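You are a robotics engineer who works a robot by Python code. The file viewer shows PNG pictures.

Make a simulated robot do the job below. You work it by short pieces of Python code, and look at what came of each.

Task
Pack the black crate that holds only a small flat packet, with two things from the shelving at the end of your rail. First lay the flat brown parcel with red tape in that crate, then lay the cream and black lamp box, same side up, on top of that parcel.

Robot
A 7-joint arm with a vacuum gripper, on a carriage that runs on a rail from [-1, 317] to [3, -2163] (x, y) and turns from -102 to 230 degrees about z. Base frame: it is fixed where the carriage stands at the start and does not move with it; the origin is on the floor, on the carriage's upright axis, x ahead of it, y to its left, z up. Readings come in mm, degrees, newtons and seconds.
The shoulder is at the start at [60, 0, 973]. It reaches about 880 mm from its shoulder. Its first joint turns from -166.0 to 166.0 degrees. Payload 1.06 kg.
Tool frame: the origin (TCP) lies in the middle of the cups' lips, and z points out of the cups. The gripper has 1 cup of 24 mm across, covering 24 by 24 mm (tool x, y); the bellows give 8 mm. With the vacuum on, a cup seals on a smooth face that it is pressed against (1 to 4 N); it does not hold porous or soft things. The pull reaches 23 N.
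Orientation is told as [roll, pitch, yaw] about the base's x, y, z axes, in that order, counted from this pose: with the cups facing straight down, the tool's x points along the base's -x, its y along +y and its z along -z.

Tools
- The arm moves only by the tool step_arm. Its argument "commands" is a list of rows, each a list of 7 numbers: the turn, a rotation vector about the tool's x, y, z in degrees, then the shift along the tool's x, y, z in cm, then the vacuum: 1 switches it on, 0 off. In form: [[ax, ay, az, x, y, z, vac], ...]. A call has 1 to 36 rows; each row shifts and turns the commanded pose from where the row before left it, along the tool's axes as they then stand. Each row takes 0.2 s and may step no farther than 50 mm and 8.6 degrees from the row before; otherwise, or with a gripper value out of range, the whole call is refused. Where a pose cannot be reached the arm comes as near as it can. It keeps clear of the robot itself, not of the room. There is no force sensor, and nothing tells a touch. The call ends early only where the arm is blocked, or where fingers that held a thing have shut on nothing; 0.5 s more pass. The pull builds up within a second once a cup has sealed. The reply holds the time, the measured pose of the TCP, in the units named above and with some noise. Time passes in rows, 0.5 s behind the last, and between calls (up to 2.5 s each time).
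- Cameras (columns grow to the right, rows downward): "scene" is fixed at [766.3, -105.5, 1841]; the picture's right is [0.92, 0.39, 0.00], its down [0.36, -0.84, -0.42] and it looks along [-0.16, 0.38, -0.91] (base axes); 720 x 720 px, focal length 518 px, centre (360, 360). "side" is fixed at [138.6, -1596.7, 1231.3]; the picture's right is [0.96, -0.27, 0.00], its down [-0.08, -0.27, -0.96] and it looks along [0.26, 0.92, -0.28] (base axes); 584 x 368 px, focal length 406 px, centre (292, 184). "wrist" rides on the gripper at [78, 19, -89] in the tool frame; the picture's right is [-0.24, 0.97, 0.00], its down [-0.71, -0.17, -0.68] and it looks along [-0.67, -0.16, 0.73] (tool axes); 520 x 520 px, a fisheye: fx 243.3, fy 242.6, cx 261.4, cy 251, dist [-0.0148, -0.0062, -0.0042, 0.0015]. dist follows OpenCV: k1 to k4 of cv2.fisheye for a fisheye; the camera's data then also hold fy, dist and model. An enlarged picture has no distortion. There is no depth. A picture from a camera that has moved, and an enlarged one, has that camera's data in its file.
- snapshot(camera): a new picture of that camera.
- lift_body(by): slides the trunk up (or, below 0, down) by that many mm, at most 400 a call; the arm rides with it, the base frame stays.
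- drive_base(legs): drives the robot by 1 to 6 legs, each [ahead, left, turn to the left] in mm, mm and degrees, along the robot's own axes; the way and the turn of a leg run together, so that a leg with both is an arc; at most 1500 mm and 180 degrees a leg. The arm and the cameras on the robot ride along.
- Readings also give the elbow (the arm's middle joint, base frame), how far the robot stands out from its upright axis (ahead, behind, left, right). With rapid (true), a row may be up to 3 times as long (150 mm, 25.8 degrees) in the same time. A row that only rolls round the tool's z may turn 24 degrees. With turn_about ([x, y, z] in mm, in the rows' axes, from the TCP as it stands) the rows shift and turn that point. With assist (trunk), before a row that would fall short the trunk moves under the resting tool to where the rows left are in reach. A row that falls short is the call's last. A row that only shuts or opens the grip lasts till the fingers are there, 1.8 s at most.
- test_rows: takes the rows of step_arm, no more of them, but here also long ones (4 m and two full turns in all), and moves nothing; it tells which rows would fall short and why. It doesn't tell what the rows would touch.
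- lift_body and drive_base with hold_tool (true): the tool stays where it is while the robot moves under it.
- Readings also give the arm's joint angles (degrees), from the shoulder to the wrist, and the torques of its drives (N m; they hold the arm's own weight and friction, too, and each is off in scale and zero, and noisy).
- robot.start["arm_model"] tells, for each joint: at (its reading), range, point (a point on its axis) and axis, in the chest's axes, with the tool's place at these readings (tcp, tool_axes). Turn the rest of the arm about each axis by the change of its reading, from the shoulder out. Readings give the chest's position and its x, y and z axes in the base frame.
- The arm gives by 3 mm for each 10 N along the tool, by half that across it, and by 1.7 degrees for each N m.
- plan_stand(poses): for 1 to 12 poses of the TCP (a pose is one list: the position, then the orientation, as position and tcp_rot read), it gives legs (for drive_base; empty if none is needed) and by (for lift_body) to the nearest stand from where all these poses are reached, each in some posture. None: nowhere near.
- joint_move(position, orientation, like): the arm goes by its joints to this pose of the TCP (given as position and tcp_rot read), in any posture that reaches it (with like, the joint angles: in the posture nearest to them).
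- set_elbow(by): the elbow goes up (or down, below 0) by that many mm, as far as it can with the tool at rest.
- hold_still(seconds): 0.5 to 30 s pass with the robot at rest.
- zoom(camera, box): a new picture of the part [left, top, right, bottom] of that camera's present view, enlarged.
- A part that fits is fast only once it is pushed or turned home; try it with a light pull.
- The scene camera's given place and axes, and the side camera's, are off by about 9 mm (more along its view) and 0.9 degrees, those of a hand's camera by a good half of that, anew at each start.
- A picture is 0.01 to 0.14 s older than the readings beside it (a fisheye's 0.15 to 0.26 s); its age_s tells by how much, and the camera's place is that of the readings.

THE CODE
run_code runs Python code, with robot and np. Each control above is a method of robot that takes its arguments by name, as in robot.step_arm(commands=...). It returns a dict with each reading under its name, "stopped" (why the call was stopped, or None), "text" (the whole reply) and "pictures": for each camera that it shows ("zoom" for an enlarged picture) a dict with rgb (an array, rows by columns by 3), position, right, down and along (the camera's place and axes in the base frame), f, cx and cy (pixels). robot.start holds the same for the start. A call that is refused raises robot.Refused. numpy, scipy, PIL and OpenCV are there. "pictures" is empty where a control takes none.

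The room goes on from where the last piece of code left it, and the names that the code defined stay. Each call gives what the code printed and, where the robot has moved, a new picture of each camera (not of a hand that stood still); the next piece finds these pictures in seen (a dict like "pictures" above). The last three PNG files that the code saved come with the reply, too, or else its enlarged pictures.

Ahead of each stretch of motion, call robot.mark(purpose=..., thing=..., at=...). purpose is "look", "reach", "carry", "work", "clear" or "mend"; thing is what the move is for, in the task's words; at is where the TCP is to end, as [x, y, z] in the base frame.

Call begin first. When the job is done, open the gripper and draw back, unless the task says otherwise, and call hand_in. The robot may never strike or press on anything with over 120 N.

Request:
begin()

```text
The code runs in /workdir/runs/start0.
time: 0.0
position: [427.2, 129.6, 1266.2]
tcp_rot: [0.0, -0.1, 0.1]
joint angles: [-19.6, 8.0, -0.2, 59.2, 0.0, 112.7, 19.3]
joint torques: [0.21, -10.04, 0.16, -4.61, 0.05, 0.05, 0.08]
elbow: [139.4, 29.8, 1296.1]
trunk travel left (down, up): [-380.0, 210.0]
robot x, y, heading: [1.1, 3.2, 0.2]
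stands out: [476.0, 223.0, 527.0, 2374.0]
chest position: [-1.3, 0.2, 972.4]
chest axes: [[1.0, 0.0, 0.0], [0.0, 1.0, 0.0], [0.0, 0.0, 1.0]]
at 0 s; pictures: scene, wrist, side
```

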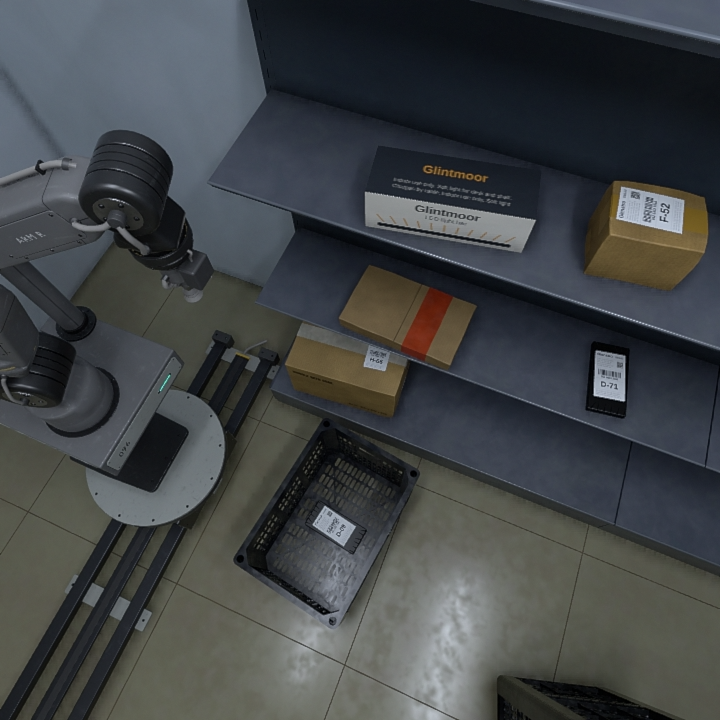

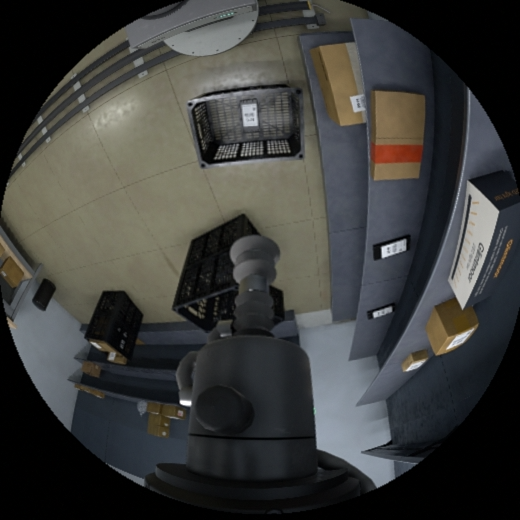

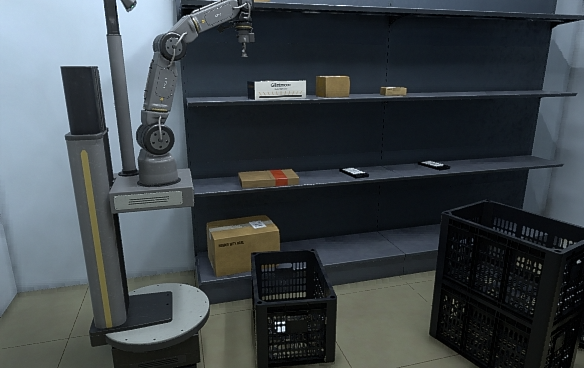

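```python
s=robot.start
for k,v in s.items():
    if k!='pictures': print(k,v)
for k,p in s['pictures'].items():
    print(k,{a:(b if a!='rgb' else b.shape) for a,b in p.items()})
from PIL import Image
Z={}
def zoom(name,cam,box):
    r=robot.zoom(camera=cam,box=box); p=r['pictures']['zoom']; Z[name]=p
    Image.fromarray(p['rgb']).save(name+'.png')
    print(name,{a:(b if a!='rgb' else b.shape) for a,b in p.items()})
    return p
zoom('sc_parcel','scene',[325,235,495,405]);
zoom('sc_lamp','scene',[350,100,560,310]);
zoom('sc_crate','scene',[215,405,445,635]);
```

```text
stopped None
text time: 0.0
position: [427.2, 129.6, 1266.2]
tcp_rot: [0.0, -0.1, 0.1]
joint angles: [-19.6, 8.0, -0.2, 59.2, 0.0, 112.7, 19.3]
joint torques: [0.21, -10.04, 0.16, -4.61, 0.05, 0.05, 0.08]
elbow: [139.4, 29.8, 1296.1]
trunk travel left (down, up): [-380.0, 210.0]
robot x, y, heading: [1.1, 3.2, 0.2]
stands out: [476.0, 223.0, 527.0, 2374.0]
chest position: [-1.3, 0.2, 972.4]
chest axes: [[1.0, 0.0, 0.0], [0.0, 1.0, 0.0], [0.0, 0.0, 1.0]]
time 0.0
position [427.2, 129.6, 1266.2]
tcp_rot [0.0, -0.1, 0.1]
joint angles [-19.6, 8.0, -0.2, 59.2, 0.0, 112.7, 19.3]
joint torques [0.21, -10.04, 0.16, -4.61, 0.05, 0.05, 0.08]
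elbow [139.4, 29.8, 1296.1]
trunk travel left (down, up) [-380.0, 210.0]
robot x, y, heading [1.1, 3.2, 0.2]
stands out [476.0, 223.0, 527.0, 2374.0]
chest position [-1.3, 0.2, 972.4]
chest axes [[1.0, 0.0, 0.0], [0.0, 1.0, 0.0], [0.0, 0.0, 1.0]]
arm_model {'at': [-19.64, 8.02, -0.23, 59.17, 0.02, 112.71, 19.32], 'range': [[-164.0, 164.0], [-84.0, 118.0], [-147.0, 147.0], [2.0, 147.0], [-164.0, 164.0], [-115.0, 115.0], [-172.0, 172.0]], 'point': [[60.0, 0.0, -163.7], [60.0, 0.0, 0.0], [73.1, 4.7, 98.4], [138.1, 27.7, 323.0], [221.3, 57.1, 400.2], [426.8, 129.6, 491.8], [426.9, 129.6, 421.8]], 'axis': [[0.0, 0.0, -1.0], [-0.3361, 0.9418, 0.0], [0.1315, 0.0469, 0.9902], [-0.3325, 0.9431, -0.0005], [0.8693, 0.3067, 0.3876], [-0.3326, 0.9431, -0.0002], [0.0016, 0.0004, -1.0]], 'slides': [False, False, False, False, False, False, False], 'tcp': [427.1, 129.7, 293.8], 'tool_axes': [[-1.0, -0.0018, -0.0016], [-0.0018, 1.0, 0.0004], [0.0016, 0.0004, -1.0]]}
scene {'position': array([ 766.3, -105.5, 1841. ]), 'right': array([0.9199, 0.3922, 0.    ]), 'down': array([ 0.3566, -0.8364, -0.4163]), 'along': array([-0.1633,  0.3829, -0.9092]), 'f': 518.2, 'cx': 360.0, 'cy': 360.0, 'age_s': 0.132, 'rgb': (720, 720, 3)}
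wrist {'position': array([ 347.7,  146.8, 1355.3]), 'right': array([ 2.335e-01,  9.724e-01, -3.000e-04]), 'down': array([ 0.7064, -0.1694,  0.6872]), 'along': array([ 0.6681, -0.1607, -0.7265]), 'f': 243.3, 'cx': 261.4, 'cy': 251.0, 'fy': 242.6, 'dist': array([-0.0148, -0.0062, -0.0042,  0.0015]), 'model': 'fisheye', 'age_s': 0.231, 'rgb': (520, 520, 3)}
side {'position': array([  138.6, -1596.7,  1231.3]), 'right': array([ 0.9624, -0.2718,  0.    ]), 'down': array([-0.0755, -0.2674, -0.9606]), 'along': array([ 0.2611,  0.9245, -0.2779]), 'f': 405.7, 'cx': 292.0, 'cy': 184.0, 'age_s': 0.119, 'rgb': (368, 584, 3)}
sc_parcel {'position': array([ 766.3, -105.5, 1841. ]), 'right': array([0.9199, 0.3922, 0.    ]), 'down': array([ 0.3566, -0.8364, -0.4163]), 'along': array([-0.1633,  0.3829, -0.9092]), 'f': 2194.6, 'cx': 148.2, 'cy': 529.4, 'age_s': 0.132, 'rgb': (720, 720, 3)}
sc_lamp {'position': array([ 766.3, -105.5, 1841. ]), 'right': array([0.9199, 0.3922, 0.    ]), 'down': array([ 0.3566, -0.8364, -0.4163]), 'along': array([-0.1633,  0.3829, -0.9092]), 'f': 1776.6, 'cx': 34.3, 'cy': 891.4, 'age_s': 0.132, 'rgb': (720, 720, 3)}
sc_crate {'position': array([ 766.3, -105.5, 1841. ]), 'right': array([0.9199, 0.3922, 0.    ]), 'down': array([ 0.3566, -0.8364, -0.4163]), 'along': array([-0.1633,  0.3829, -0.9092]), 'f': 1622.1, 'cx': 453.9, 'cy': -140.9, 'age_s': 0.132, 'rgb': (720, 720, 3)}
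at 0 s; pictures: sc_parcel.png, sc_lamp.png, sc_crate.png
```

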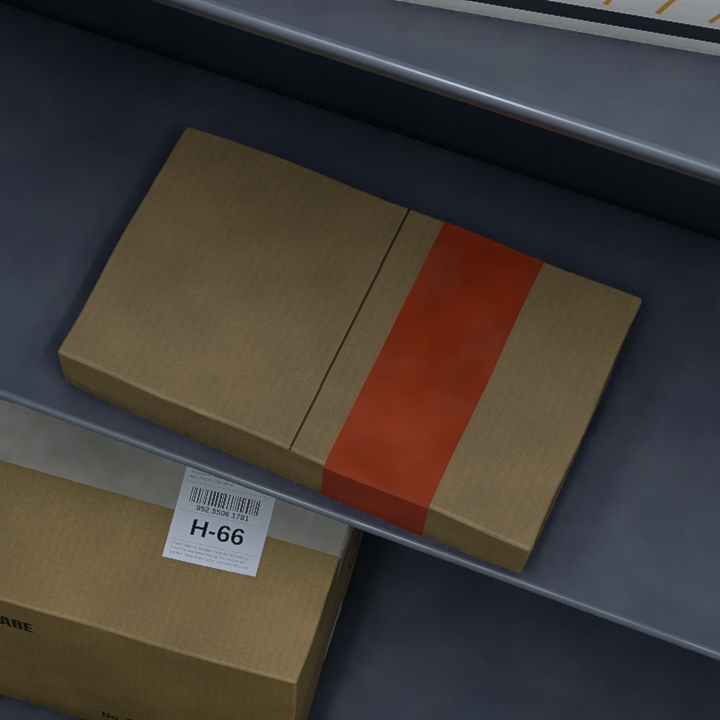

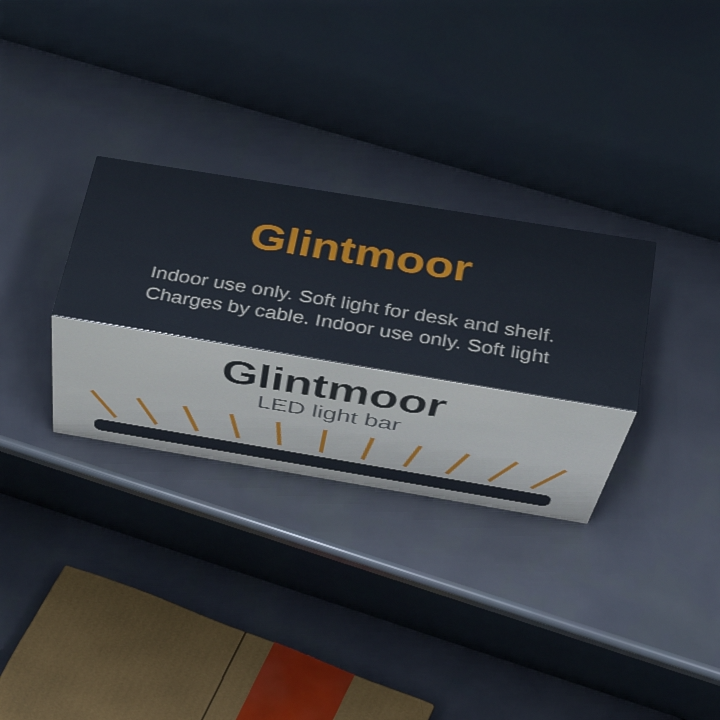

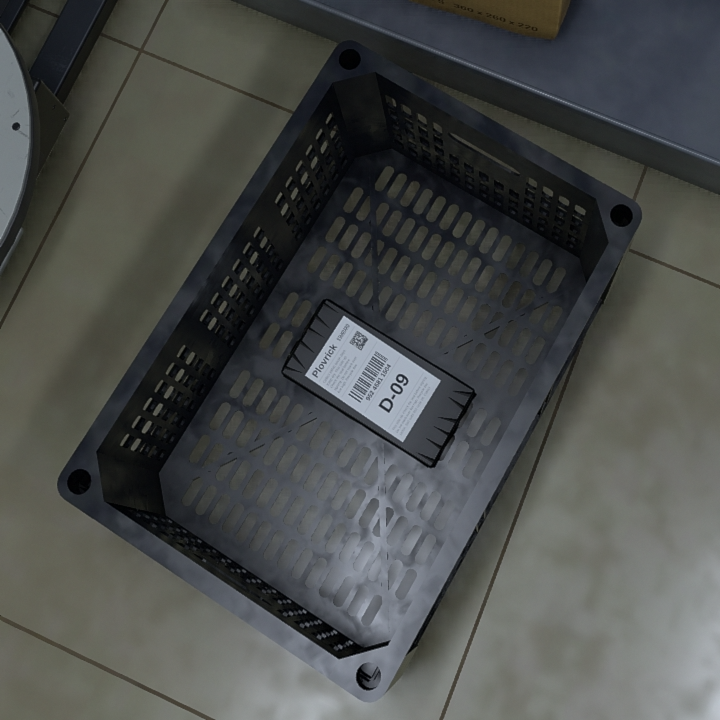

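```python
zoom('si_parcel','side',[220,140,320,210]);
zoom('si_lamp','side',[228,55,328,125]);
zoom('si_crate','side',[210,240,380,368]);
```

```text
si_parcel {'position': array([  138.6, -1596.7,  1231.3]), 'right': array([ 0.9624, -0.2718,  0.    ]), 'down': array([-0.0755, -0.2674, -0.9606]), 'along': array([ 0.2611,  0.9245, -0.2779]), 'f': 2133.0, 'cx': 407.7, 'cy': 231.3, 'age_s': 0.119, 'rgb': (368, 584, 3)}
si_lamp {'position': array([  138.6, -1596.7,  1231.3]), 'right': array([ 0.9624, -0.2718,  0.    ]), 'down': array([-0.0755, -0.2674, -0.9606]), 'along': array([ 0.2611,  0.9245, -0.2779]), 'f': 2133.0, 'cx': 365.6, 'cy': 678.2, 'age_s': 0.119, 'rgb': (368, 584, 3)}
si_crate {'position': array([  138.6, -1596.7,  1231.3]), 'right': array([ 0.9624, -0.2718,  0.    ]), 'down': array([-0.0755, -0.2674, -0.9606]), 'along': array([ 0.2611,  0.9245, -0.2779]), 'f': 1166.5, 'cx': 283.4, 'cy': -161.0, 'age_s': 0.119, 'rgb': (368, 584, 3)}
at 0 s; pictures: si_parcel.png, si_lamp.png, si_crate.png
```

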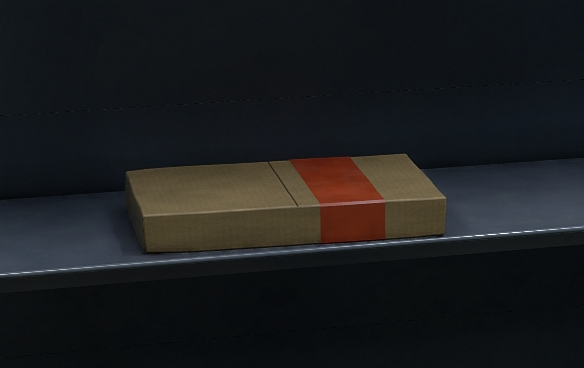

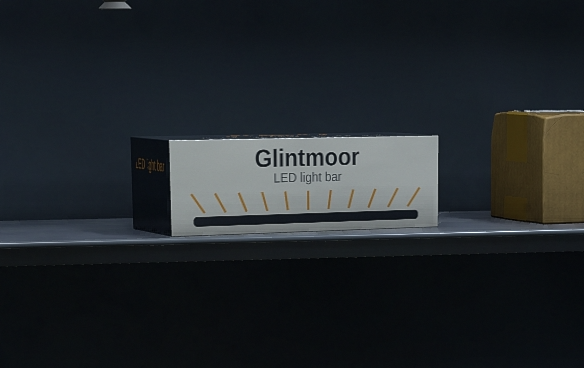

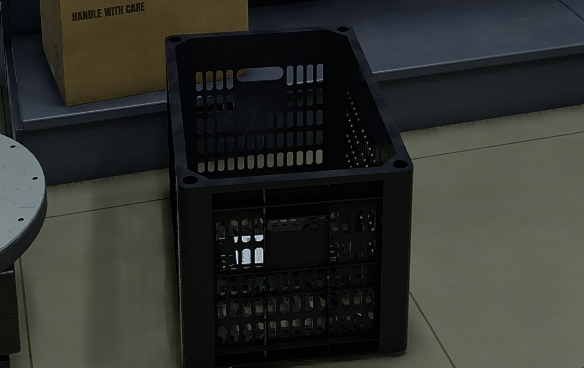

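```python
zoom('w_parcel','wrist',[340,75,460,195]);
zoom('w_lamp','wrist',[400,160,520,320]);
zoom('w_crate','wrist',[175,55,315,195]);
```

```text
w_parcel {'position': array([ 347.7,  146.8, 1355.3]), 'right': array([ 2.335e-01,  9.724e-01, -3.000e-04]), 'down': array([ 0.7064, -0.1694,  0.6872]), 'along': array([ 0.6681, -0.1607, -0.7265]), 'f': 273.7, 'cx': -67.0, 'cy': 586.7, 'age_s': 0.231, 'rgb': (520, 520, 3)}
w_lamp {'position': array([ 347.7,  146.8, 1355.3]), 'right': array([ 2.335e-01,  9.724e-01, -3.000e-04]), 'down': array([ 0.7064, -0.1694,  0.6872]), 'along': array([ 0.6681, -0.1607, -0.7265]), 'f': 121.2, 'cx': 259.8, 'cy': 259.8, 'age_s': 0.231, 'rgb': (520, 520, 3)}
w_crate {'position': array([ 347.7,  146.8, 1355.3]), 'right': array([ 2.335e-01,  9.724e-01, -3.000e-04]), 'down': array([ 0.7064, -0.1694,  0.6872]), 'along': array([ 0.6681, -0.1607, -0.7265]), 'f': 568.8, 'cx': 318.3, 'cy': 653.8, 'age_s': 0.231, 'rgb': (520, 520, 3)}
at 0 s; pictures: w_parcel.png, w_lamp.png, w_crate.png
```

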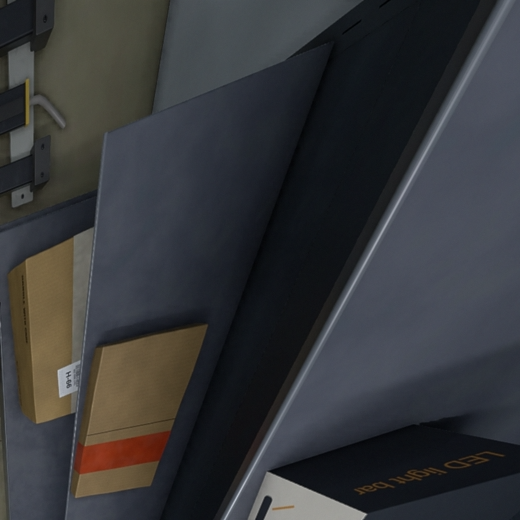

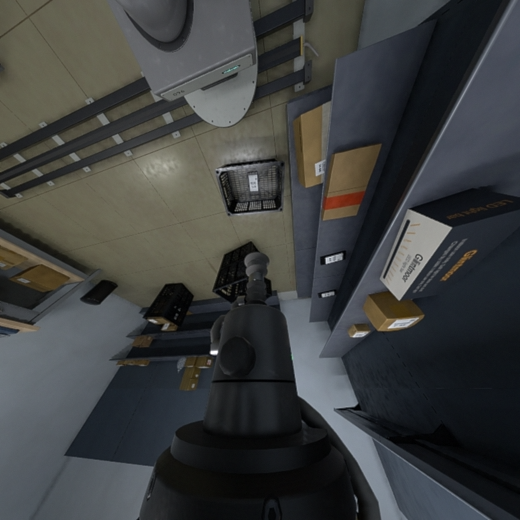

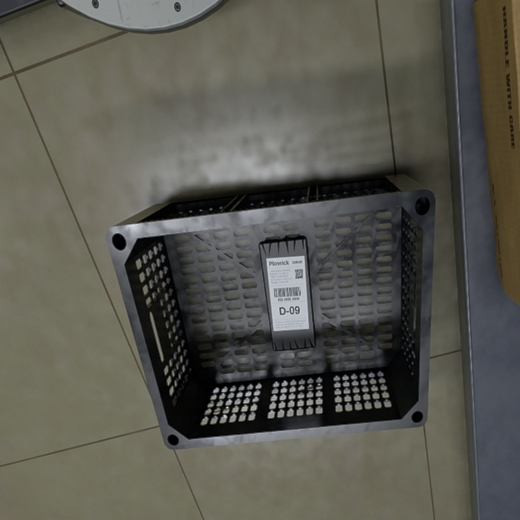

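```python
zoom('sc_cup','scene',[130,210,250,330]);
zoom('si_cup','side',[200,0,300,64]);
zoom('sc_shelf','scene',[190,70,430,410]);
```

```text
sc_cup {'position': array([ 766.3, -105.5, 1841. ]), 'right': array([0.9199, 0.3922, 0.    ]), 'down': array([ 0.3566, -0.8364, -0.4163]), 'along': array([-0.1633,  0.3829, -0.9092]), 'f': 3109.1, 'cx': 1380.0, 'cy': 900.0, 'age_s': 0.132, 'rgb': (720, 720, 3)}
si_cup {'position': array([  138.6, -1596.7,  1231.3]), 'right': array([ 0.9624, -0.2718,  0.    ]), 'down': array([-0.0755, -0.2674, -0.9606]), 'along': array([ 0.2611,  0.9245, -0.2779]), 'f': 2332.9, 'cx': 533.5, 'cy': 1058.0, 'age_s': 0.119, 'rgb': (368, 584, 3)}
sc_shelf {'position': array([ 766.3, -105.5, 1841. ]), 'right': array([0.9199, 0.3922, 0.    ]), 'down': array([ 0.3566, -0.8364, -0.4163]), 'along': array([-0.1633,  0.3829, -0.9092]), 'f': 1097.3, 'cx': 465.9, 'cy': 614.1, 'age_s': 0.132, 'rgb': (720, 720, 3)}
at 0 s; pictures: sc_cup.png, si_cup.png, sc_shelf.png
```

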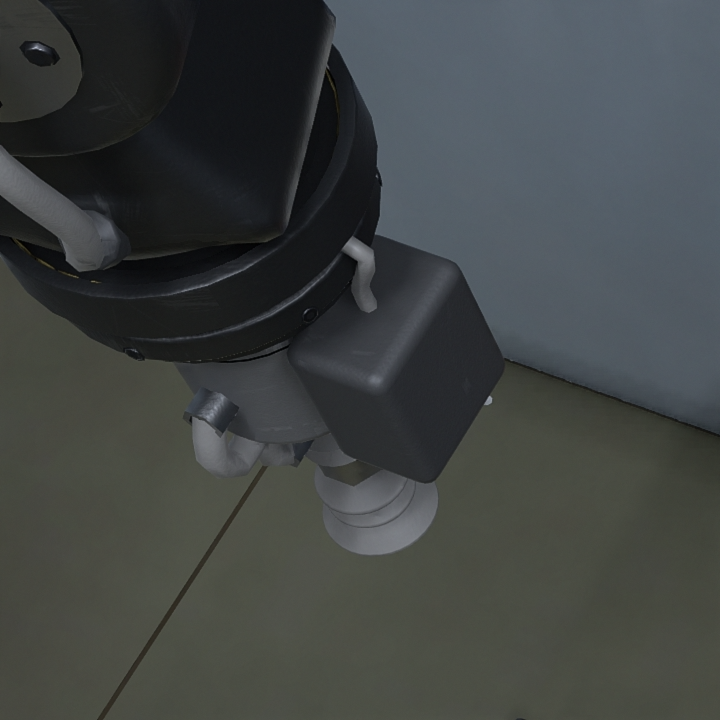

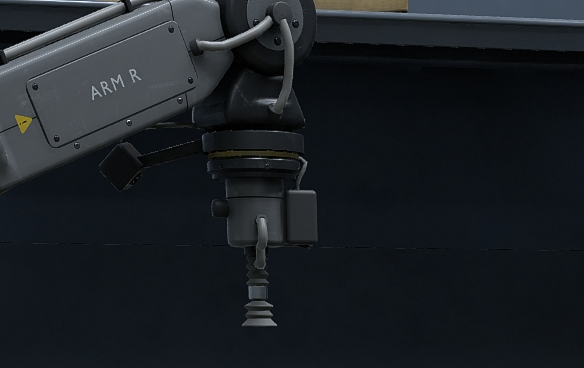

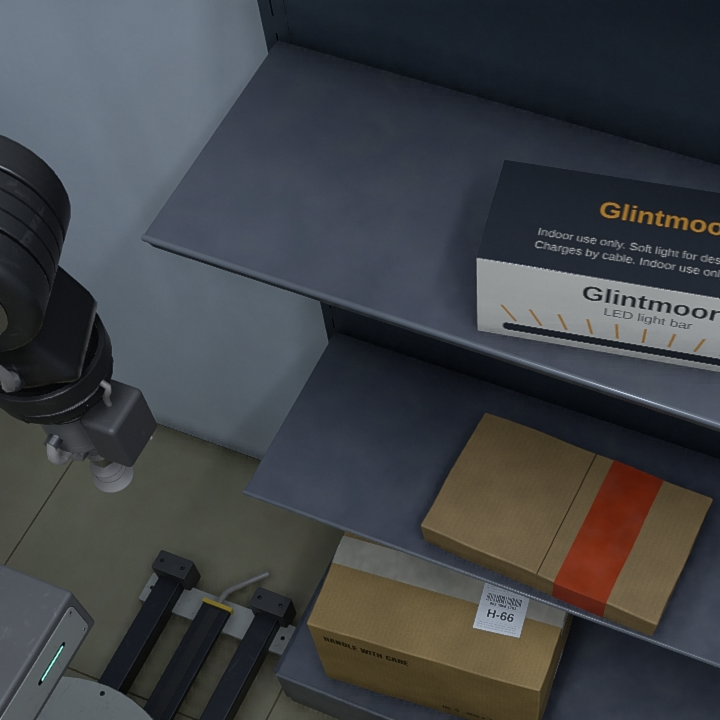

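```python
zoom('si_shelf','side',[120,0,320,126]);
zoom('si_shelf2','side',[120,100,420,300]);
zoom('si_other','side',[400,180,584,368]);
```

```text
si_shelf {'position': array([  138.6, -1596.7,  1231.3]), 'right': array([ 0.9624, -0.2718,  0.    ]), 'down': array([-0.0755, -0.2674, -0.9606]), 'along': array([ 0.2611,  0.9245, -0.2779]), 'f': 1184.7, 'cx': 502.2, 'cy': 537.3, 'age_s': 0.119, 'rgb': (368, 584, 3)}
si_shelf2 {'position': array([  138.6, -1596.7,  1231.3]), 'right': array([ 0.9624, -0.2718,  0.    ]), 'down': array([-0.0755, -0.2674, -0.9606]), 'along': array([ 0.2611,  0.9245, -0.2779]), 'f': 746.5, 'cx': 332.5, 'cy': 154.6, 'age_s': 0.119, 'rgb': (368, 584, 3)}
si_other {'position': array([  138.6, -1596.7,  1231.3]), 'right': array([ 0.9624, -0.2718,  0.    ]), 'down': array([-0.0755, -0.2674, -0.9606]), 'along': array([ 0.2611,  0.9245, -0.2779]), 'f': 794.2, 'cx': 12.4, 'cy': 7.8, 'age_s': 0.119, 'rgb': (368, 584, 3)}
at 0 s; pictures: si_shelf.png, si_shelf2.png, si_other.png
```

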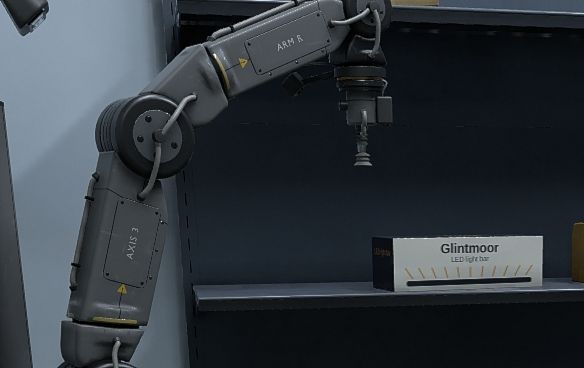

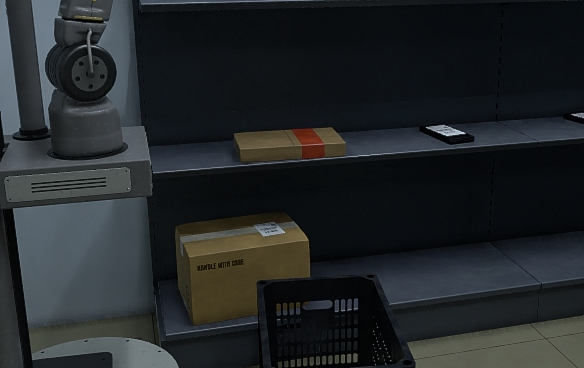

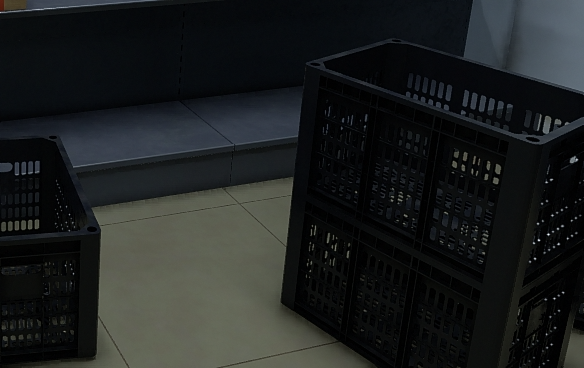

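```python
from scipy.optimize import least_squares
from scipy.spatial.transform import Rotation as Rot
import cv2
np.set_printoptions(precision=1,suppress=True,linewidth=160)
obs={
'pBL':{'sc_parcel':(188,127),'si_parcel':(126,171),'w_parcel':(208,323)},
'pBR':{'sc_parcel':(642,298),'si_parcel':(407,153),'w_parcel':(152,486)},
'pFR':{'sc_parcel':(528,549),'si_parcel':(446,198),'w_parcel':(77,497)},
'pFL':{'sc_parcel':(59,351),'si_parcel':(142,216),'w_parcel':(102,346)},
'pFLb':{'sc_parcel':(67,383),'si_parcel':(147,252)},
'pFRb':{'sc_parcel':(523,572),'si_parcel':(444,234)},
'seamB':{'sc_parcel':(409,209),'si_parcel':(269,162)},
'seamF':{'sc_parcel':(291,449),'si_parcel':(298,206)},
'tFL':{'sc_parcel':(325,465),'si_parcel':(320,205)},
'tFR':{'sc_parcel':(430,508),'si_parcel':(385,202)},
'tBL':{'sc_parcel':(445,223),'si_parcel':(289,160),'w_parcel':(170,432)},
'tBR':{'sc_parcel':(543,262),'si_parcel':(350,156),'w_parcel':(161,460)},
'lBL':{'sc_lamp':(97,156),'si_lamp':(131,138)},
'lFL':{'sc_lamp':(52,315),'si_lamp':(169,140),'w_lamp':(451,227)},
'lFR':{'sc_lamp':(636,411),'si_lamp':(438,136),'w_lamp':(400,300)},
'lFLb':{'sc_lamp':(53,432),'si_lamp':(172,236),'w_parcel':(267,472)},
'lFRb':{'sc_lamp':(587,523),'si_lamp':(438,226),'w_lamp':(381,278)},
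'lBLb':{'si_lamp':(134,230),'w_parcel':(418,424)},
'cBL':{'sc_crate':(349,59),'si_crate':(175,39),'w_crate':(422,205)},
'cBR':{'sc_crate':(621,215),'si_crate':(343,29),'w_crate':(417,417)},
'cFR':{'sc_crate':(369,677),'si_crate':(400,164),'w_crate':(173,440)},
'cFL':{'sc_crate':(79,482),'si_crate':(190,180),'w_crate':(119,241)},
'labA':{'sc_crate':(345,314),'w_crate':(303,256)},
'labB':{'sc_crate':(305,376),'w_crate':(267,258)},
'labC':{'sc_crate':(403,442),'w_crate':(273,331)},
'labD':{'sc_crate':(441,380),'w_crate':(307,328)},
'sh2FL':{'sc_shelf':(143,237),'si_shelf':(197,301)},
'sh1FL':{'sc_shelf':(244,491),'w_parcel':(106,133)},
'sh1BL':{'sc_shelf':(333,337),'w_parcel':(333,43)},
'tcp':{'sc_cup':(380,510),'si_cup':(259,326)},
}
known={'tcp':np.array([427.2,129.6,1266.2])}
def camof(n): return {'sc':0,'si':1,'w':2}[n.split('_')[0]]
def cam(n,C):
    p=Z[n]; c=C[camof(n)]
    R=np.array([p['right'],p['down'],p['along']]).T
    U,_,V=np.linalg.svd(R);R=U@V
    return p['position']+R@c[:3], R@Rot.from_rotvec(np.radians(c[3:])).as_matrix(), p
def proj(n,X,C):
    o,R,p=cam(n,C); q=(np.asarray(X,float)-o)@R
    if p.get('model')=='fisheye':
        r=np.hypot(q[...,0],q[...,1]); th=np.arctan2(r,q[...,2]); k=p['dist']
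        td=th*(1+k[0]*th**2+k[1]*th**4+k[2]*th**6+k[3]*th**8)
        return np.stack([p['cx']+p['f']*td*q[...,0]/r,p['cy']+p['fy']*td*q[...,1]/r],-1)
    return np.stack([p['cx']+p['f']*q[...,0]/q[...,2],p['cy']+p['f']*q[...,1]/q[...,2]],-1)
def ray(n,uv,C):
    o,R,p=cam(n,C); d=R@np.array([(uv[0]-p['cx'])/p['f'],(uv[1]-p['cy'])/p['f'],1]); return o,d/np.linalg.norm(d)
def tri(ob,C):
    A=np.zeros((3,3));b=np.zeros(3)
    for n,uv in ob.items():
        o,d=ray(n,uv,C);M=np.eye(3)-np.outer(d,d);A+=M;b+=M@o
    return np.linalg.solve(A,b)
def onpl(n,uv,val,ax=2):
    o,d=ray(n,uv,C); return o+d*(val-o[ax])/d[ax]
level=[['pBL','pBR','pFR','pFL','seamB','seamF'],['cBL','cBR','cFR','cFL'],['lBL','lFL','lFR'],['lFLb','lFRb','lBLb','sh2FL'],['pFLb','pFRb','sh1FL','sh1BL']]
def BA():
    names=list(obs); C0=np.zeros((3,6))
    x0=np.concatenate([C0.ravel()]+[tri(obs[k],C0) if k not in known else known[k] for k in names])
    def res(x):
        C=x[:18].reshape(3,6);P=dict(zip(names,x[18:].reshape(-1,3)));r=[]
        for k in names:
            for n,uv in obs[k].items(): r+=list((proj(n,P[k],C)-uv)/1.5)
            if k in known: r+=list((P[k]-known[k])/0.8)
        for L in level:
            z=np.array([P[k][2] for k in L]); r+=list((z-z.mean())/1.5)
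        sg=np.array([[6,6,9,.55,.55,.55],[6,6,9,.55,.55,.55],[3,3,5,.33,.33,.33]])
        return np.concatenate([r,(C/sg).ravel()])
    S=least_squares(res,x0,loss='soft_l1',x_scale='jac')
    C=S.x[:18].reshape(3,6);P=dict(zip(names,S.x[18:].reshape(-1,3)))
    sd=np.sqrt(np.diag(np.linalg.inv(S.jac.T@S.jac)))[18:].reshape(-1,3)
    print(np.round(C,2).tolist(),S.cost)
    for k,s_ in zip(names,sd): print(k,P[k],s_,[np.round(proj(n,P[k],C)-uv,1).tolist() for n,uv in obs[k].items()])
    return C,P
C,P=BA()
```

```text
[[6.09, 5.42, -5.74, -0.44, -0.84, 1.01], [1.1, 0.02, 5.29, -0.09, 0.05, 0.11], [2.2, -3.12, -1.9, 0.09, 0.05, 0.05]] 15.564520826189254
pBL [459.3 653.1 644.9] [3.  6.2 4.9] [[-0.6, -0.3], [0.4, -0.0], [0.4, 1.1]]
pBR [771.8 639.3 645.9] [3.9 6.2 5. ] [[0.5, -0.0], [-0.8, 0.5], [-1.1, -0.6]]
pFR [760.3 450.3 645.2] [3.6 4.8 4.8] [[0.3, 0.0], [-0.8, -0.3], [-1.3, 0.1]]
pFL [447.6 468.9 645.1] [2.7 4.9 4.8] [[-0.6, 0.1], [0.5, -0.1], [2.1, 0.6]]
pFLb [451.1 468.6 606.3] [2.8 5.1 5. ] [[-0.1, -0.2], [0.4, 0.6]]
pFRb [761.3 453.1 605.5] [3.7 5.  5.1] [[-0.5, -0.3], [1.2, -0.4]]
seamB [615.  646.8 645.5] [3.4 6.2 4.9] [[0.5, 0.4], [-1.3, -0.1]]
seamF [606.  459.4 645.5] [3.  4.8 4.8] [[-0.0, -0.0], [0.0, 0.2]]
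tFL [628.8 457.  645.6] [3.1 4.8 4.9] [[-0.2, -0.1], [0.3, 0.1]]
tFR [697.1 454.3 644.3] [3.3 4.8 4.9] [[-0.2, -0.1], [0.4, 0.1]]
tBL [639.5 644.7 646.7] [3.4 6.3 5.3] [[-0.1, 0.2], [0.8, -0.2], [0.7, -1.7]]
tBR [706.3 640.3 647.4] [3.6 6.3 5.3] [[0.3, -0.2], [-0.7, -0.0], [-1.5, 0.3]]
lBL [ 512.4  571.6 1154.1] [2.1 4.2 2.3] [[0.3, 0.2], [-0.6, -0.6]]
lFL [ 531.   463.9 1154.6] [1.9 3.2 2.2] [[-0.1, 0.4], [0.2, 0.5], [1.3, 0.3]]
lFR [ 814.2  512.5 1154.2] [3.2 4.  2.4] [[-0.1, -0.2], [0.2, -0.1], [-0.6, -0.1]]
lFLb [ 531.1  463.  1065.4] [2.  3.4 2.5] [[0.3, 0.5], [-0.0, 0.4], [0.3, -0.6]]
lFRb [ 814.3  512.1 1064.8] [3.2 4.1 2.8] [[0.1, -0.2], [-0.2, 0.7], [-1.2, 0.4]]
lBLb [ 514.   576.5 1063.9] [2.6 5.3 2.7] [[-0.0, -0.4], [-0.0, -0.0]]
cBL [469.4 275.2 312.3] [3.5 5.5 6.7] [[0.1, 0.3], [-0.3, -0.1], [0.3, -0.0]]
cBR [769.  232.6 312.3] [4.3 5.5 6.7] [[0.3, 0.4], [-0.3, -0.3], [0.1, -0.6]]
cFR [ 705.8 -213.7  312.2] [4.1 5.1 6.6] [[-0.1, -0.1], [0.4, -0.1], [-0.0, -0.2]]
cFL [ 406.1 -170.9  312.3] [3.6 5.1 6.6] [[0.3, -0.0], [-0.4, 0.0], [-0.3, 0.1]]
labA [527.2  79.7  37. ] [ 4.5  6.4 13.7] [[-0.5, 0.3], [1.4, 0.2]]
labB [513.4   6.   28.2] [ 4.6  6.3 13.8] [[0.5, -0.3], [-1.3, -0.2]]
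labC [637.3 -16.1  32.9] [ 4.7  6.2 13.5] [[-0.0, 0.0], [0.0, 0.0]]
labD [649.8  56.6  31.6] [ 4.8  6.4 13.9] [[-0.4, 0.3], [1.4, 0.2]]
sh2FL [ 199.7  450.2 1063. ] [2.9 3.8 3.1] [[-0.3, -0.2], [0.6, -2.3]]
sh1FL [201.5 447.  606. ] [3.4 5.1 5.3] [[-0.3, 0.5], [0.7, 0.1]]
sh1BL [201.8 720.9 606. ] [3.8 7.2 5.3] [[0.5, -2.8], [-1.6, -0.4]]
tcp [ 427.2  129.5 1266.3] [0.8 0.8 0.8] [[0.1, -0.0], [-0.3, 0.1]]
at 0 s; pictures: none, as the robot has not moved
```

```python
cc=np.mean([P[k] for k in ['cBL','cBR','cFR','cFL']],0)
v=(P['cBL']+P['cBR']-P['cFL']-P['cFR']);v[2]=0;v/=np.linalg.norm(v);u=np.array([v[1],-v[0],0])
print(cc,np.degrees(np.arctan2(v[1],v[0])))
def cl(X): return np.array([(X-cc)@u,(X-cc)@v,X[2]])
for uv in [(333,82),(376,72),(595,198),(607,240),(388,642),(341,659),(105,503),(97,453)]:
    print('rim inner',cl(onpl('sc_crate',uv,312)))
for uv in [(327,297),(477,392),(433,468),(281,372)]:
    print('packet',cl(onpl('sc_crate',uv,28)))
for uv in [(355,157),(392,148),(160,470),(580,262)]:
    print('floor inner',cl(onpl('sc_crate',uv,8)))
Z['sc_0']=robot.start['pictures']['scene'];Z['si_0']=robot.start['pictures']['side'];Z['w_0']=robot.start['pictures']['wrist']
print('shelf2 front',onpl('sc_lamp',(0,440),1064),onpl('sc_lamp',(720,678),1064))
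print('shelf1 front',onpl('sc_parcel',(0,393),606),onpl('sc_parcel',(720,657),606))
print('shelf2 back',onpl('sc_lamp',(0,38),1064),onpl('sc_lamp',(720,240),1064))
print('shelf3',onpl('si_cup',(450,18),448,1),onpl('si_cup',(450,25),448,1),onpl('si_cup',(450,48),448,1),onpl('si_cup',(450,70),448,1),onpl('si_cup',(450,70),720,1))
print('shelf2 under',onpl('si_lamp',(100,242),448,1),onpl('si_lamp',(100,263),448,1))
zoom('a','side',[230,0,330,40]);zoom('sc_base','scene',[40,280,320,560]);zoom('sc_seam','scene',[375,285,440,350]);
```

```text
[587.6  30.8 312.3] 81.93452559770166
rim inner [-152.7  198.1  312. ]
rim inner [-121.7  227.8  312. ]
rim inner [122.2 227.3 312. ]
rim inner [150.6 198.4 312. ]
rim inner [ 151.4 -194.6  312. ]
rim inner [ 123.8 -226.   312. ]
rim inner [-121.5 -227.7  312. ]
rim inner [-152.  -197.5  312. ]
packet [-94.4  46.6  28. ]
packet [97.4 44.1 28. ]
packet [ 96.  -45.3  28. ]
packet [-94.9 -45.2  28. ]
floor inner [-154.3  197.4    8. ]
floor inner [-123.   227.8    8. ]
floor inner [-154.8 -193.9    8. ]
floor inner [125.5 223.6   8. ]
shelf2 front [ 505.6  448.6 1064. ] [ 901.3  445.6 1064. ]
shelf1 front [414.4 446.1 606. ] [888.3 444.4 606. ]
shelf2 back [ 386.5  729.7 1064. ] [ 832.6  729.6 1064. ]
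shelf3 [ 648.6  448.  1517.9] [ 648.5  448.  1512.6] [ 648.3  448.  1494.9] [ 648.1  448.  1477.9] [ 715.7  720.  1510.9]
shelf2 under [ 459.2  448.  1063. ] [ 458.4  448.  1043.4]
a {'position': array([  138.6, -1596.7,  1231.3]), 'right': array([ 1. , -0.3,  0. ]), 'down': array([-0.1, -0.3, -1. ]), 'along': array([ 0.3,  0.9, -0.3]), 'f': 2369.4, 'cx': 362.1, 'cy': 1074.6, 'age_s': 0.119, 'rgb': (368, 584, 3)}
sc_base {'position': array([ 766.3, -105.5, 1841. ]), 'right': array([0.9, 0.4, 0. ]), 'down': array([ 0.4, -0.8, -0.4]), 'along': array([-0.2,  0.4, -0.9]), 'f': 1332.5, 'cx': 822.9, 'cy': 205.7, 'age_s': 0.132, 'rgb': (720, 720, 3)}
sc_seam {'position': array([ 766.3, -105.5, 1841. ]), 'right': array([0.9, 0.4, 0. ]), 'down': array([ 0.4, -0.8, -0.4]), 'along': array([-0.2,  0.4, -0.9]), 'f': 5739.8, 'cx': -166.2, 'cy': 830.8, 'age_s': 0.132, 'rgb': (720, 720, 3)}
at 0 s; pictures: a.png, sc_base.png, sc_seam.png
```

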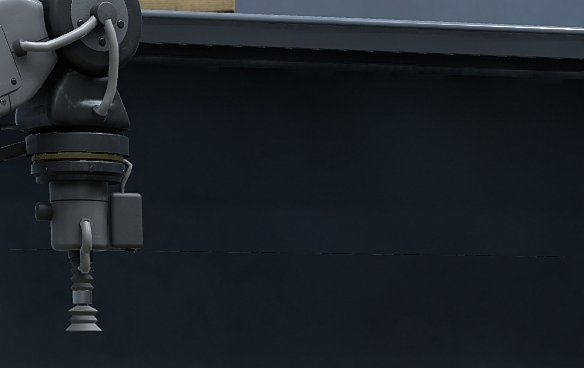

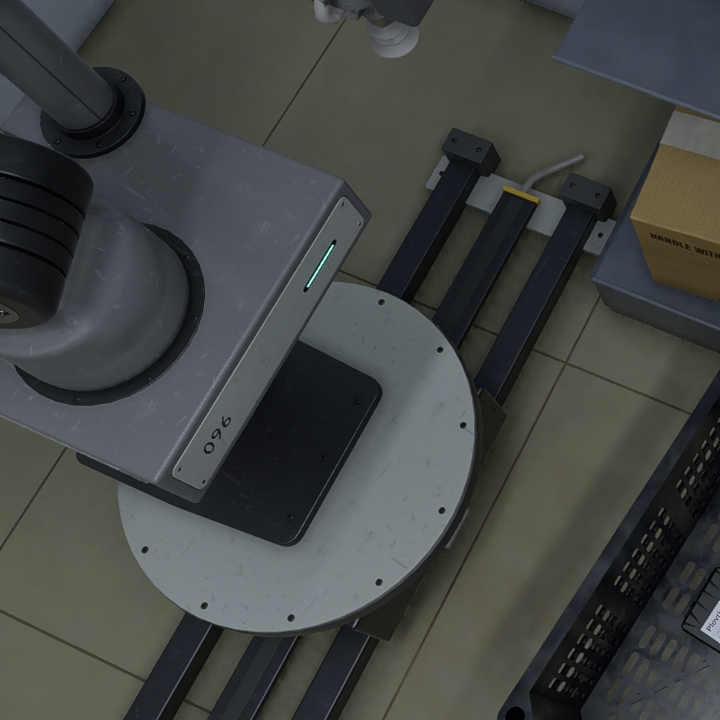

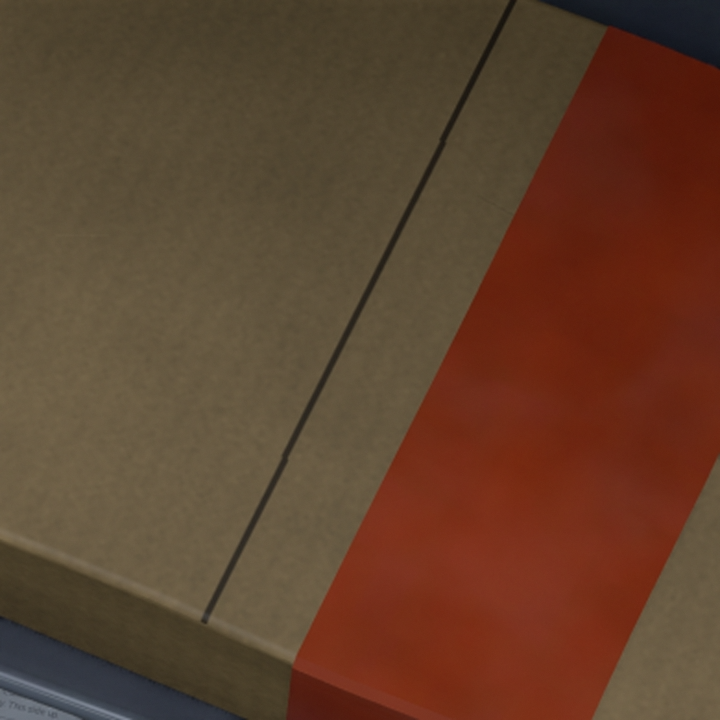

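```python
X=tri({'sc_base':(159,482),'si_shelf2':(150,160)},C);print('platform FR top',X)
print('platform FL top',onpl('sc_base',(342,179),X[2]),'mast',onpl('sc_base',(92,110),X[2]+5))
X2=tri({'sc_base':(200,502),'si_shelf2':(153,195)},C);print('platform FR bottom',X2)
X3=tri({'sc_base':(594,277),'si_shelf2':(160,338)},C);print('base shelf corner',X3)
for z in (150,180,210):
    print(z,[onpl('sc_base',uv,z)[:2] for uv in [(477,440),(280,634),(118,500),(350,282)]])
print('carriage',onpl('sc_base',(507,412),100),onpl('sc_base',(388,641),100))
am=robot.start['arm_model']
at=np.array(am['at']);pts=np.array(am['point']);axs=np.array(am['axis']);axs/=np.linalg.norm(axs,axis=1)[:,None];rng=np.array(am['range'])
def fk(q):
    R=np.eye(3);t=np.zeros(3);J=[]
    for i in range(7):
        J.append(R@pts[i]+t)
        Ri=Rot.from_rotvec(axs[i]*np.radians(q[i]-at[i])).as_matrix()
        t=R@(pts[i]-Ri@pts[i])+t;R=R@Ri
    return R@np.array(am['tcp'])+t,R@np.array(am['tool_axes']).T,np.array(J)
R0=np.diag([-1.,1,-1])
def Rof(rpy): return Rot.from_euler('xyz',rpy,degrees=True).as_matrix()@R0
def ik(p,rpy,chest,head,q0):
    H=Rot.from_euler('z',head,degrees=True).as_matrix();pl=H.T@(np.array(p)-chest);Rl=H.T@Rof(rpy)
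    def r(q):
        a,b,_=fk(q);return np.concatenate([a-pl,300*Rot.from_matrix(b@Rl.T).as_rotvec(),0.01*(q-q0),[0.05*q[2]]])
    S=least_squares(r,np.clip(q0,rng[:,0]+.1,rng[:,1]-.1),bounds=(rng[:,0],rng[:,1]))
    a,b,J=fk(S.x);return S.x,np.linalg.norm(S.fun[:6]),J@H.T+chest
for name,poses in [('parcel',[[594,554,640,0,0,0],[594,554,690,0,0,0],[594,300,690,0,0,0],[586,15,70,0,0,85]]),
                   ('lamp',[[663,542,1150,0,0,10],[663,542,1185,0,0,10],[640,330,1185,0,0,10]]),
                   ('lampplace',[[588,31,160,0,0,82],[588,31,460,0,0,82]])]:
    print(name,robot.plan_stand(poses=poses)['text'])
for y,z in [(220,640),(290,640),(290,600)]:
    print(y,z)
    for p in [[594,554,640,0,0,0],[594,554,690,0,0,0],[594,300,690,0,0,0],[586,15,500,0,0,85],[586,15,70,0,0,85]]:
        q,e,J=ik(p[:3],p[3:],np.array([0,y,z]),0,at);print(p,q,round(e,1),J[3],J[4])
for y,z in [(290,1182),(310,1182)]:
    print(y,z)
    for p in [[663,542,1150,0,0,10],[663,542,1185,0,0,10],[640,330,1185,0,0,10]]:
        q,e,J=ik(p[:3],p[3:],np.array([0,y,z]),0,at);print(p,q,round(e,1),J[3],J[4])
```

```text
platform FR top [ 179.6 -105.   800.1]
platform FL top [176.  180.8 800.1] mast [-65.9 154.3 805.1]
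platform FR bottom [ 180.  -105.9  726. ]
base shelf corner [189.6 370.6 129.7]
150 [array([162.5, 102.5]), array([  53.9, -203.3]), array([-228.3, -141.6]), array([-105.4,  230.5])]
180 [array([173.3,  98.7]), array([  66.7, -201.6]), array([-210.6, -141. ]), array([-89.8, 224.5])]
210 [array([184.2,  95. ]), array([  79.4, -199.9]), array([-192.8, -140.4]), array([-74.2, 218.5])]
carriage [163.6 158.  100. ] [ 164. -161.  100.]
parcel legs: None
by: None
lamp legs: None
by: None
lampplace legs: []
by: -300.0
220 640
[594, 554, 640, 0, 0, 0] [-32.   51.    0.   42.1  -0.   86.9  32. ] 0.0 [298.  368.8 820. ] [393.9 428.8 850.9]
[594, 554, 690, 0, 0, 0] [-32.   54.3   0.   27.8  -0.   97.9  32. ] 0.0 [306.4 374.1 803.6] [395.5 429.8 855.5]
[594, 300, 690, 0, 0, 0] [-8.6 28.6 -0.2 71.6  0.1 79.8  8.5] 0.0 [249.1 248.5 913.1] [363.9 265.7 929.8]
[586, 15, 500, 0, 0, 85] [  22.2   43.     1.4   80.1   -1.1   56.9 -105.6] 0.0 [294.8 125.1 856.9] [400.7  84.6 827.1]
[586, 15, 70, 0, 0, 85] [  21.7  108.6    1.4   28.8   -1.9   42.6 -105.7] 0.0 [341.1 109.1 499. ] [436.5  71.6 442.1]
290 640
[594, 554, 640, 0, 0, 0] [-26.3  41.4   0.   58.9  -0.   79.7  26.3] 0.0 [281.5 399.4 864. ] [385.6 450.9 880.4]
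[594, 554, 690, 0, 0, 0] [-26.3  41.4   0.   50.7  -0.   87.8  26.3] 0.0 [281.4 399.4 864.1] [382.3 449.3 896.9]
[594, 300, 690, 0, 0, 0] [-1.2 27.5 -0.3 73.3  0.1 79.2  1. ] 0.0 [245.7 293.8 917. ] [361.9 296.  932.4]
[586, 15, 500, 0, 0, 85] [  28.4   48.1    1.3   70.8   -1.1   61.1 -112. ] 0.0 [299.2 161.7 833.7] [401.6 108.8 812.3]
[586, 15, 70, 0, 0, 85] [  27.7  115.9    1.1   12.4   -1.2   50.2 -112.4] 15.3 [309.8 159.4 461.9] [407.3 107.9 421.8]
290 600
[594, 554, 640, 0, 0, 0] [-26.3  41.3   0.   52.6  -0.   86.1  26.3] 0.0 [280.9 399.1 824.7] [382.6 449.4 854.1]
[594, 554, 690, 0, 0, 0] [-26.3  43.1   0.   41.2  -0.   95.7  26.3] 0.0 [287.2 402.3 816.7] [383.2 449.7 864.6]
[594, 300, 690, 0, 0, 0] [-1.2 27.3 -0.3 67.1  0.1 85.6  1. ] 0.0 [244.6 293.8 877.7] [358.4 295.9 906. ]
[586, 15, 500, 0, 0, 85] [  28.2   45.3    1.1   69.    -0.9   65.8 -112.1] 0.0 [290.6 166.9 807. ] [394.2 113.3 795. ]
[586, 15, 70, 0, 0, 85] [  27.8  107.4    0.9   23.1   -1.2   49.5 -112.3] 0.0 [330.2 148.1 465.5] [426.3  97.6 421.4]
290 1182
[663, 542, 1150, 0, 0, 10] [-22.7  60.    0.1  30.8  -0.1  89.2  12.7] 0.0 [ 341.8  407.7 1315.8] [ 445.   450.8 1351.3]
[663, 542, 1185, 0, 0, 10] [-22.7  66.4   0.   12.7  -0.1 100.8  12.7] 0.6 [ 353.9  412.8 1280.8] [ 448.2  452.2 1338.2]
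[640, 330, 1185, 0, 0, 10] [-3.9 38.1 -0.  64.   0.  77.9 -6.1] 0.0 [ 293.2  306.1 1419.8] [ 409.5  314.1 1432.6]
310 1182
[663, 542, 1150, 0, 0, 10] [-21.   56.5   0.1  37.3  -0.1  86.2  11.1] 0.0 [ 337.   416.4 1334.1] [ 442.9  457.2 1363.6]
[663, 542, 1185, 0, 0, 10] [-21.   58.3   0.1  28.2  -0.1  93.5  11.1] 0.0 [ 341.3  418.1 1324.7] [ 442.8  457.2 1368.4]
[640, 330, 1185, 0, 0, 10] [-2.  37.9 -0.  64.3  0.  77.7 -8. ] 0.0 [ 292.7  318.  1420.7] [ 409.2  322.1 1433.2]
at 0 s; pictures: scene, wrist, side
```

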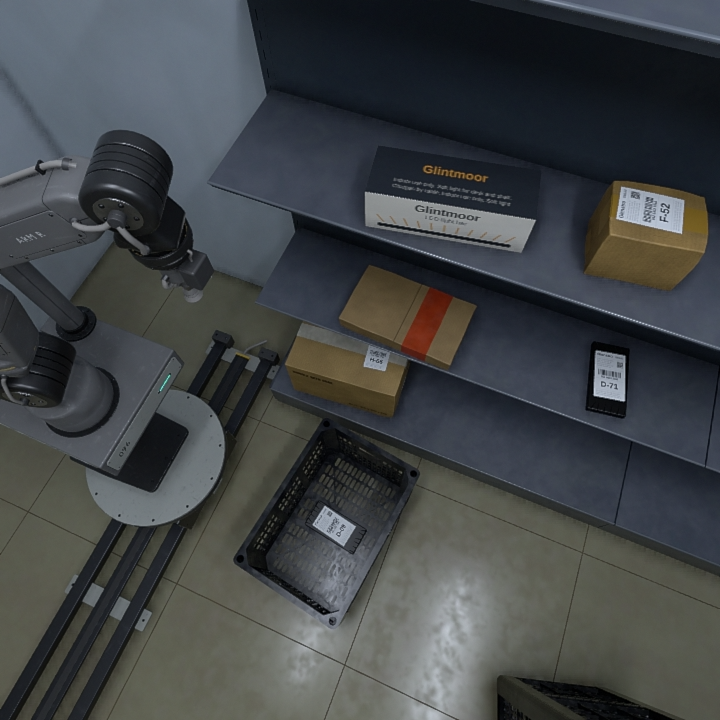

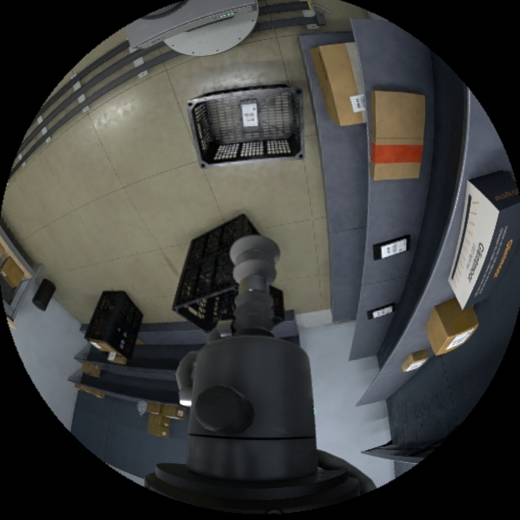

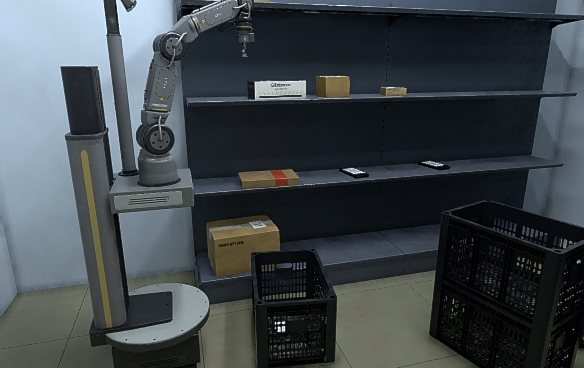

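```python
for p in [[594,554,645,0,0,0],[594,500,645,0,0,0],[594,450,645,0,0,0],[594,554,645,0,0,40],[400,700,645,0,0,30],[400,800,645,0,0,30],[663,542,1154,0,0,10],[663,450,1154,0,0,10],[663,400,1154,0,0,10],[663,350,1154,0,0,10],[600,542,1154,0,0,10],[663,-542,1154,0,0,10],[594,-554,645,0,0,0]]:
    r=robot.plan_stand(poses=[p]);print(p,r['text'].replace('\n',' '))
zoom('si_base','side',[70,240,260,368]);
zoom('w_base','wrist',[150,30,370,130]);
```

```text
[594, 554, 645, 0, 0, 0] legs: [[-0.5, 313.9, 0.0]] by: -100.0
[594, 500, 645, 0, 0, 0] legs: [[-0.5, 313.9, 0.0]] by: -100.0
[594, 450, 645, 0, 0, 0] legs: [[-0.5, 313.9, 0.0]] by: -100.0
[594, 554, 645, 0, 0, 40] legs: [[-0.5, 313.9, 0.0]] by: -100.0
[400, 700, 645, 0, 0, 30] legs: [[-0.5, 301.6, 0.0]] by: 0.0
[400, 800, 645, 0, 0, 30] legs: [[-0.5, 313.9, 0.0]] by: -100.0
[663, 542, 1154, 0, 0, 10] legs: None by: None
[663, 450, 1154, 0, 0, 10] legs: [[-0.5, 313.9, 0.0]] by: 200.0
[663, 400, 1154, 0, 0, 10] legs: [[-0.5, 313.9, 0.0]] by: 200.0
[663, 350, 1154, 0, 0, 10] legs: [[-0.5, 301.6, 0.0]] by: 200.0
[600, 542, 1154, 0, 0, 10] legs: [[-0.5, 313.9, 0.0]] by: 200.0
[663, -542, 1154, 0, 0, 10] legs: [[0.7, -450.6, 0.0]] by: 200.0
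[594, -554, 645, 0, 0, 0] legs: [[0.7, -448.4, 0.0]] by: -100.0
si_base {'position': array([  138.6, -1596.7,  1231.3]), 'right': array([ 1. , -0.3,  0. ]), 'down': array([-0.1, -0.3, -1. ]), 'along': array([ 0.3,  0.9, -0.3]), 'f': 1166.5, 'cx': 657.1, 'cy': -161.0, 'age_s': 0.119, 'rgb': (368, 584, 3)}
w_base {'position': array([ 347.7,  146.8, 1355.3]), 'right': array([ 0.2,  1. , -0. ]), 'down': array([ 0.7, -0.2,  0.7]), 'along': array([ 0.7, -0.2, -0.7]), 'f': 339.3, 'cx': 264.3, 'cy': 615.7, 'age_s': 0.231, 'rgb': (520, 520, 3)}
at 0 s; pictures: scene, wrist, side, si_base.png, w_base.png
```

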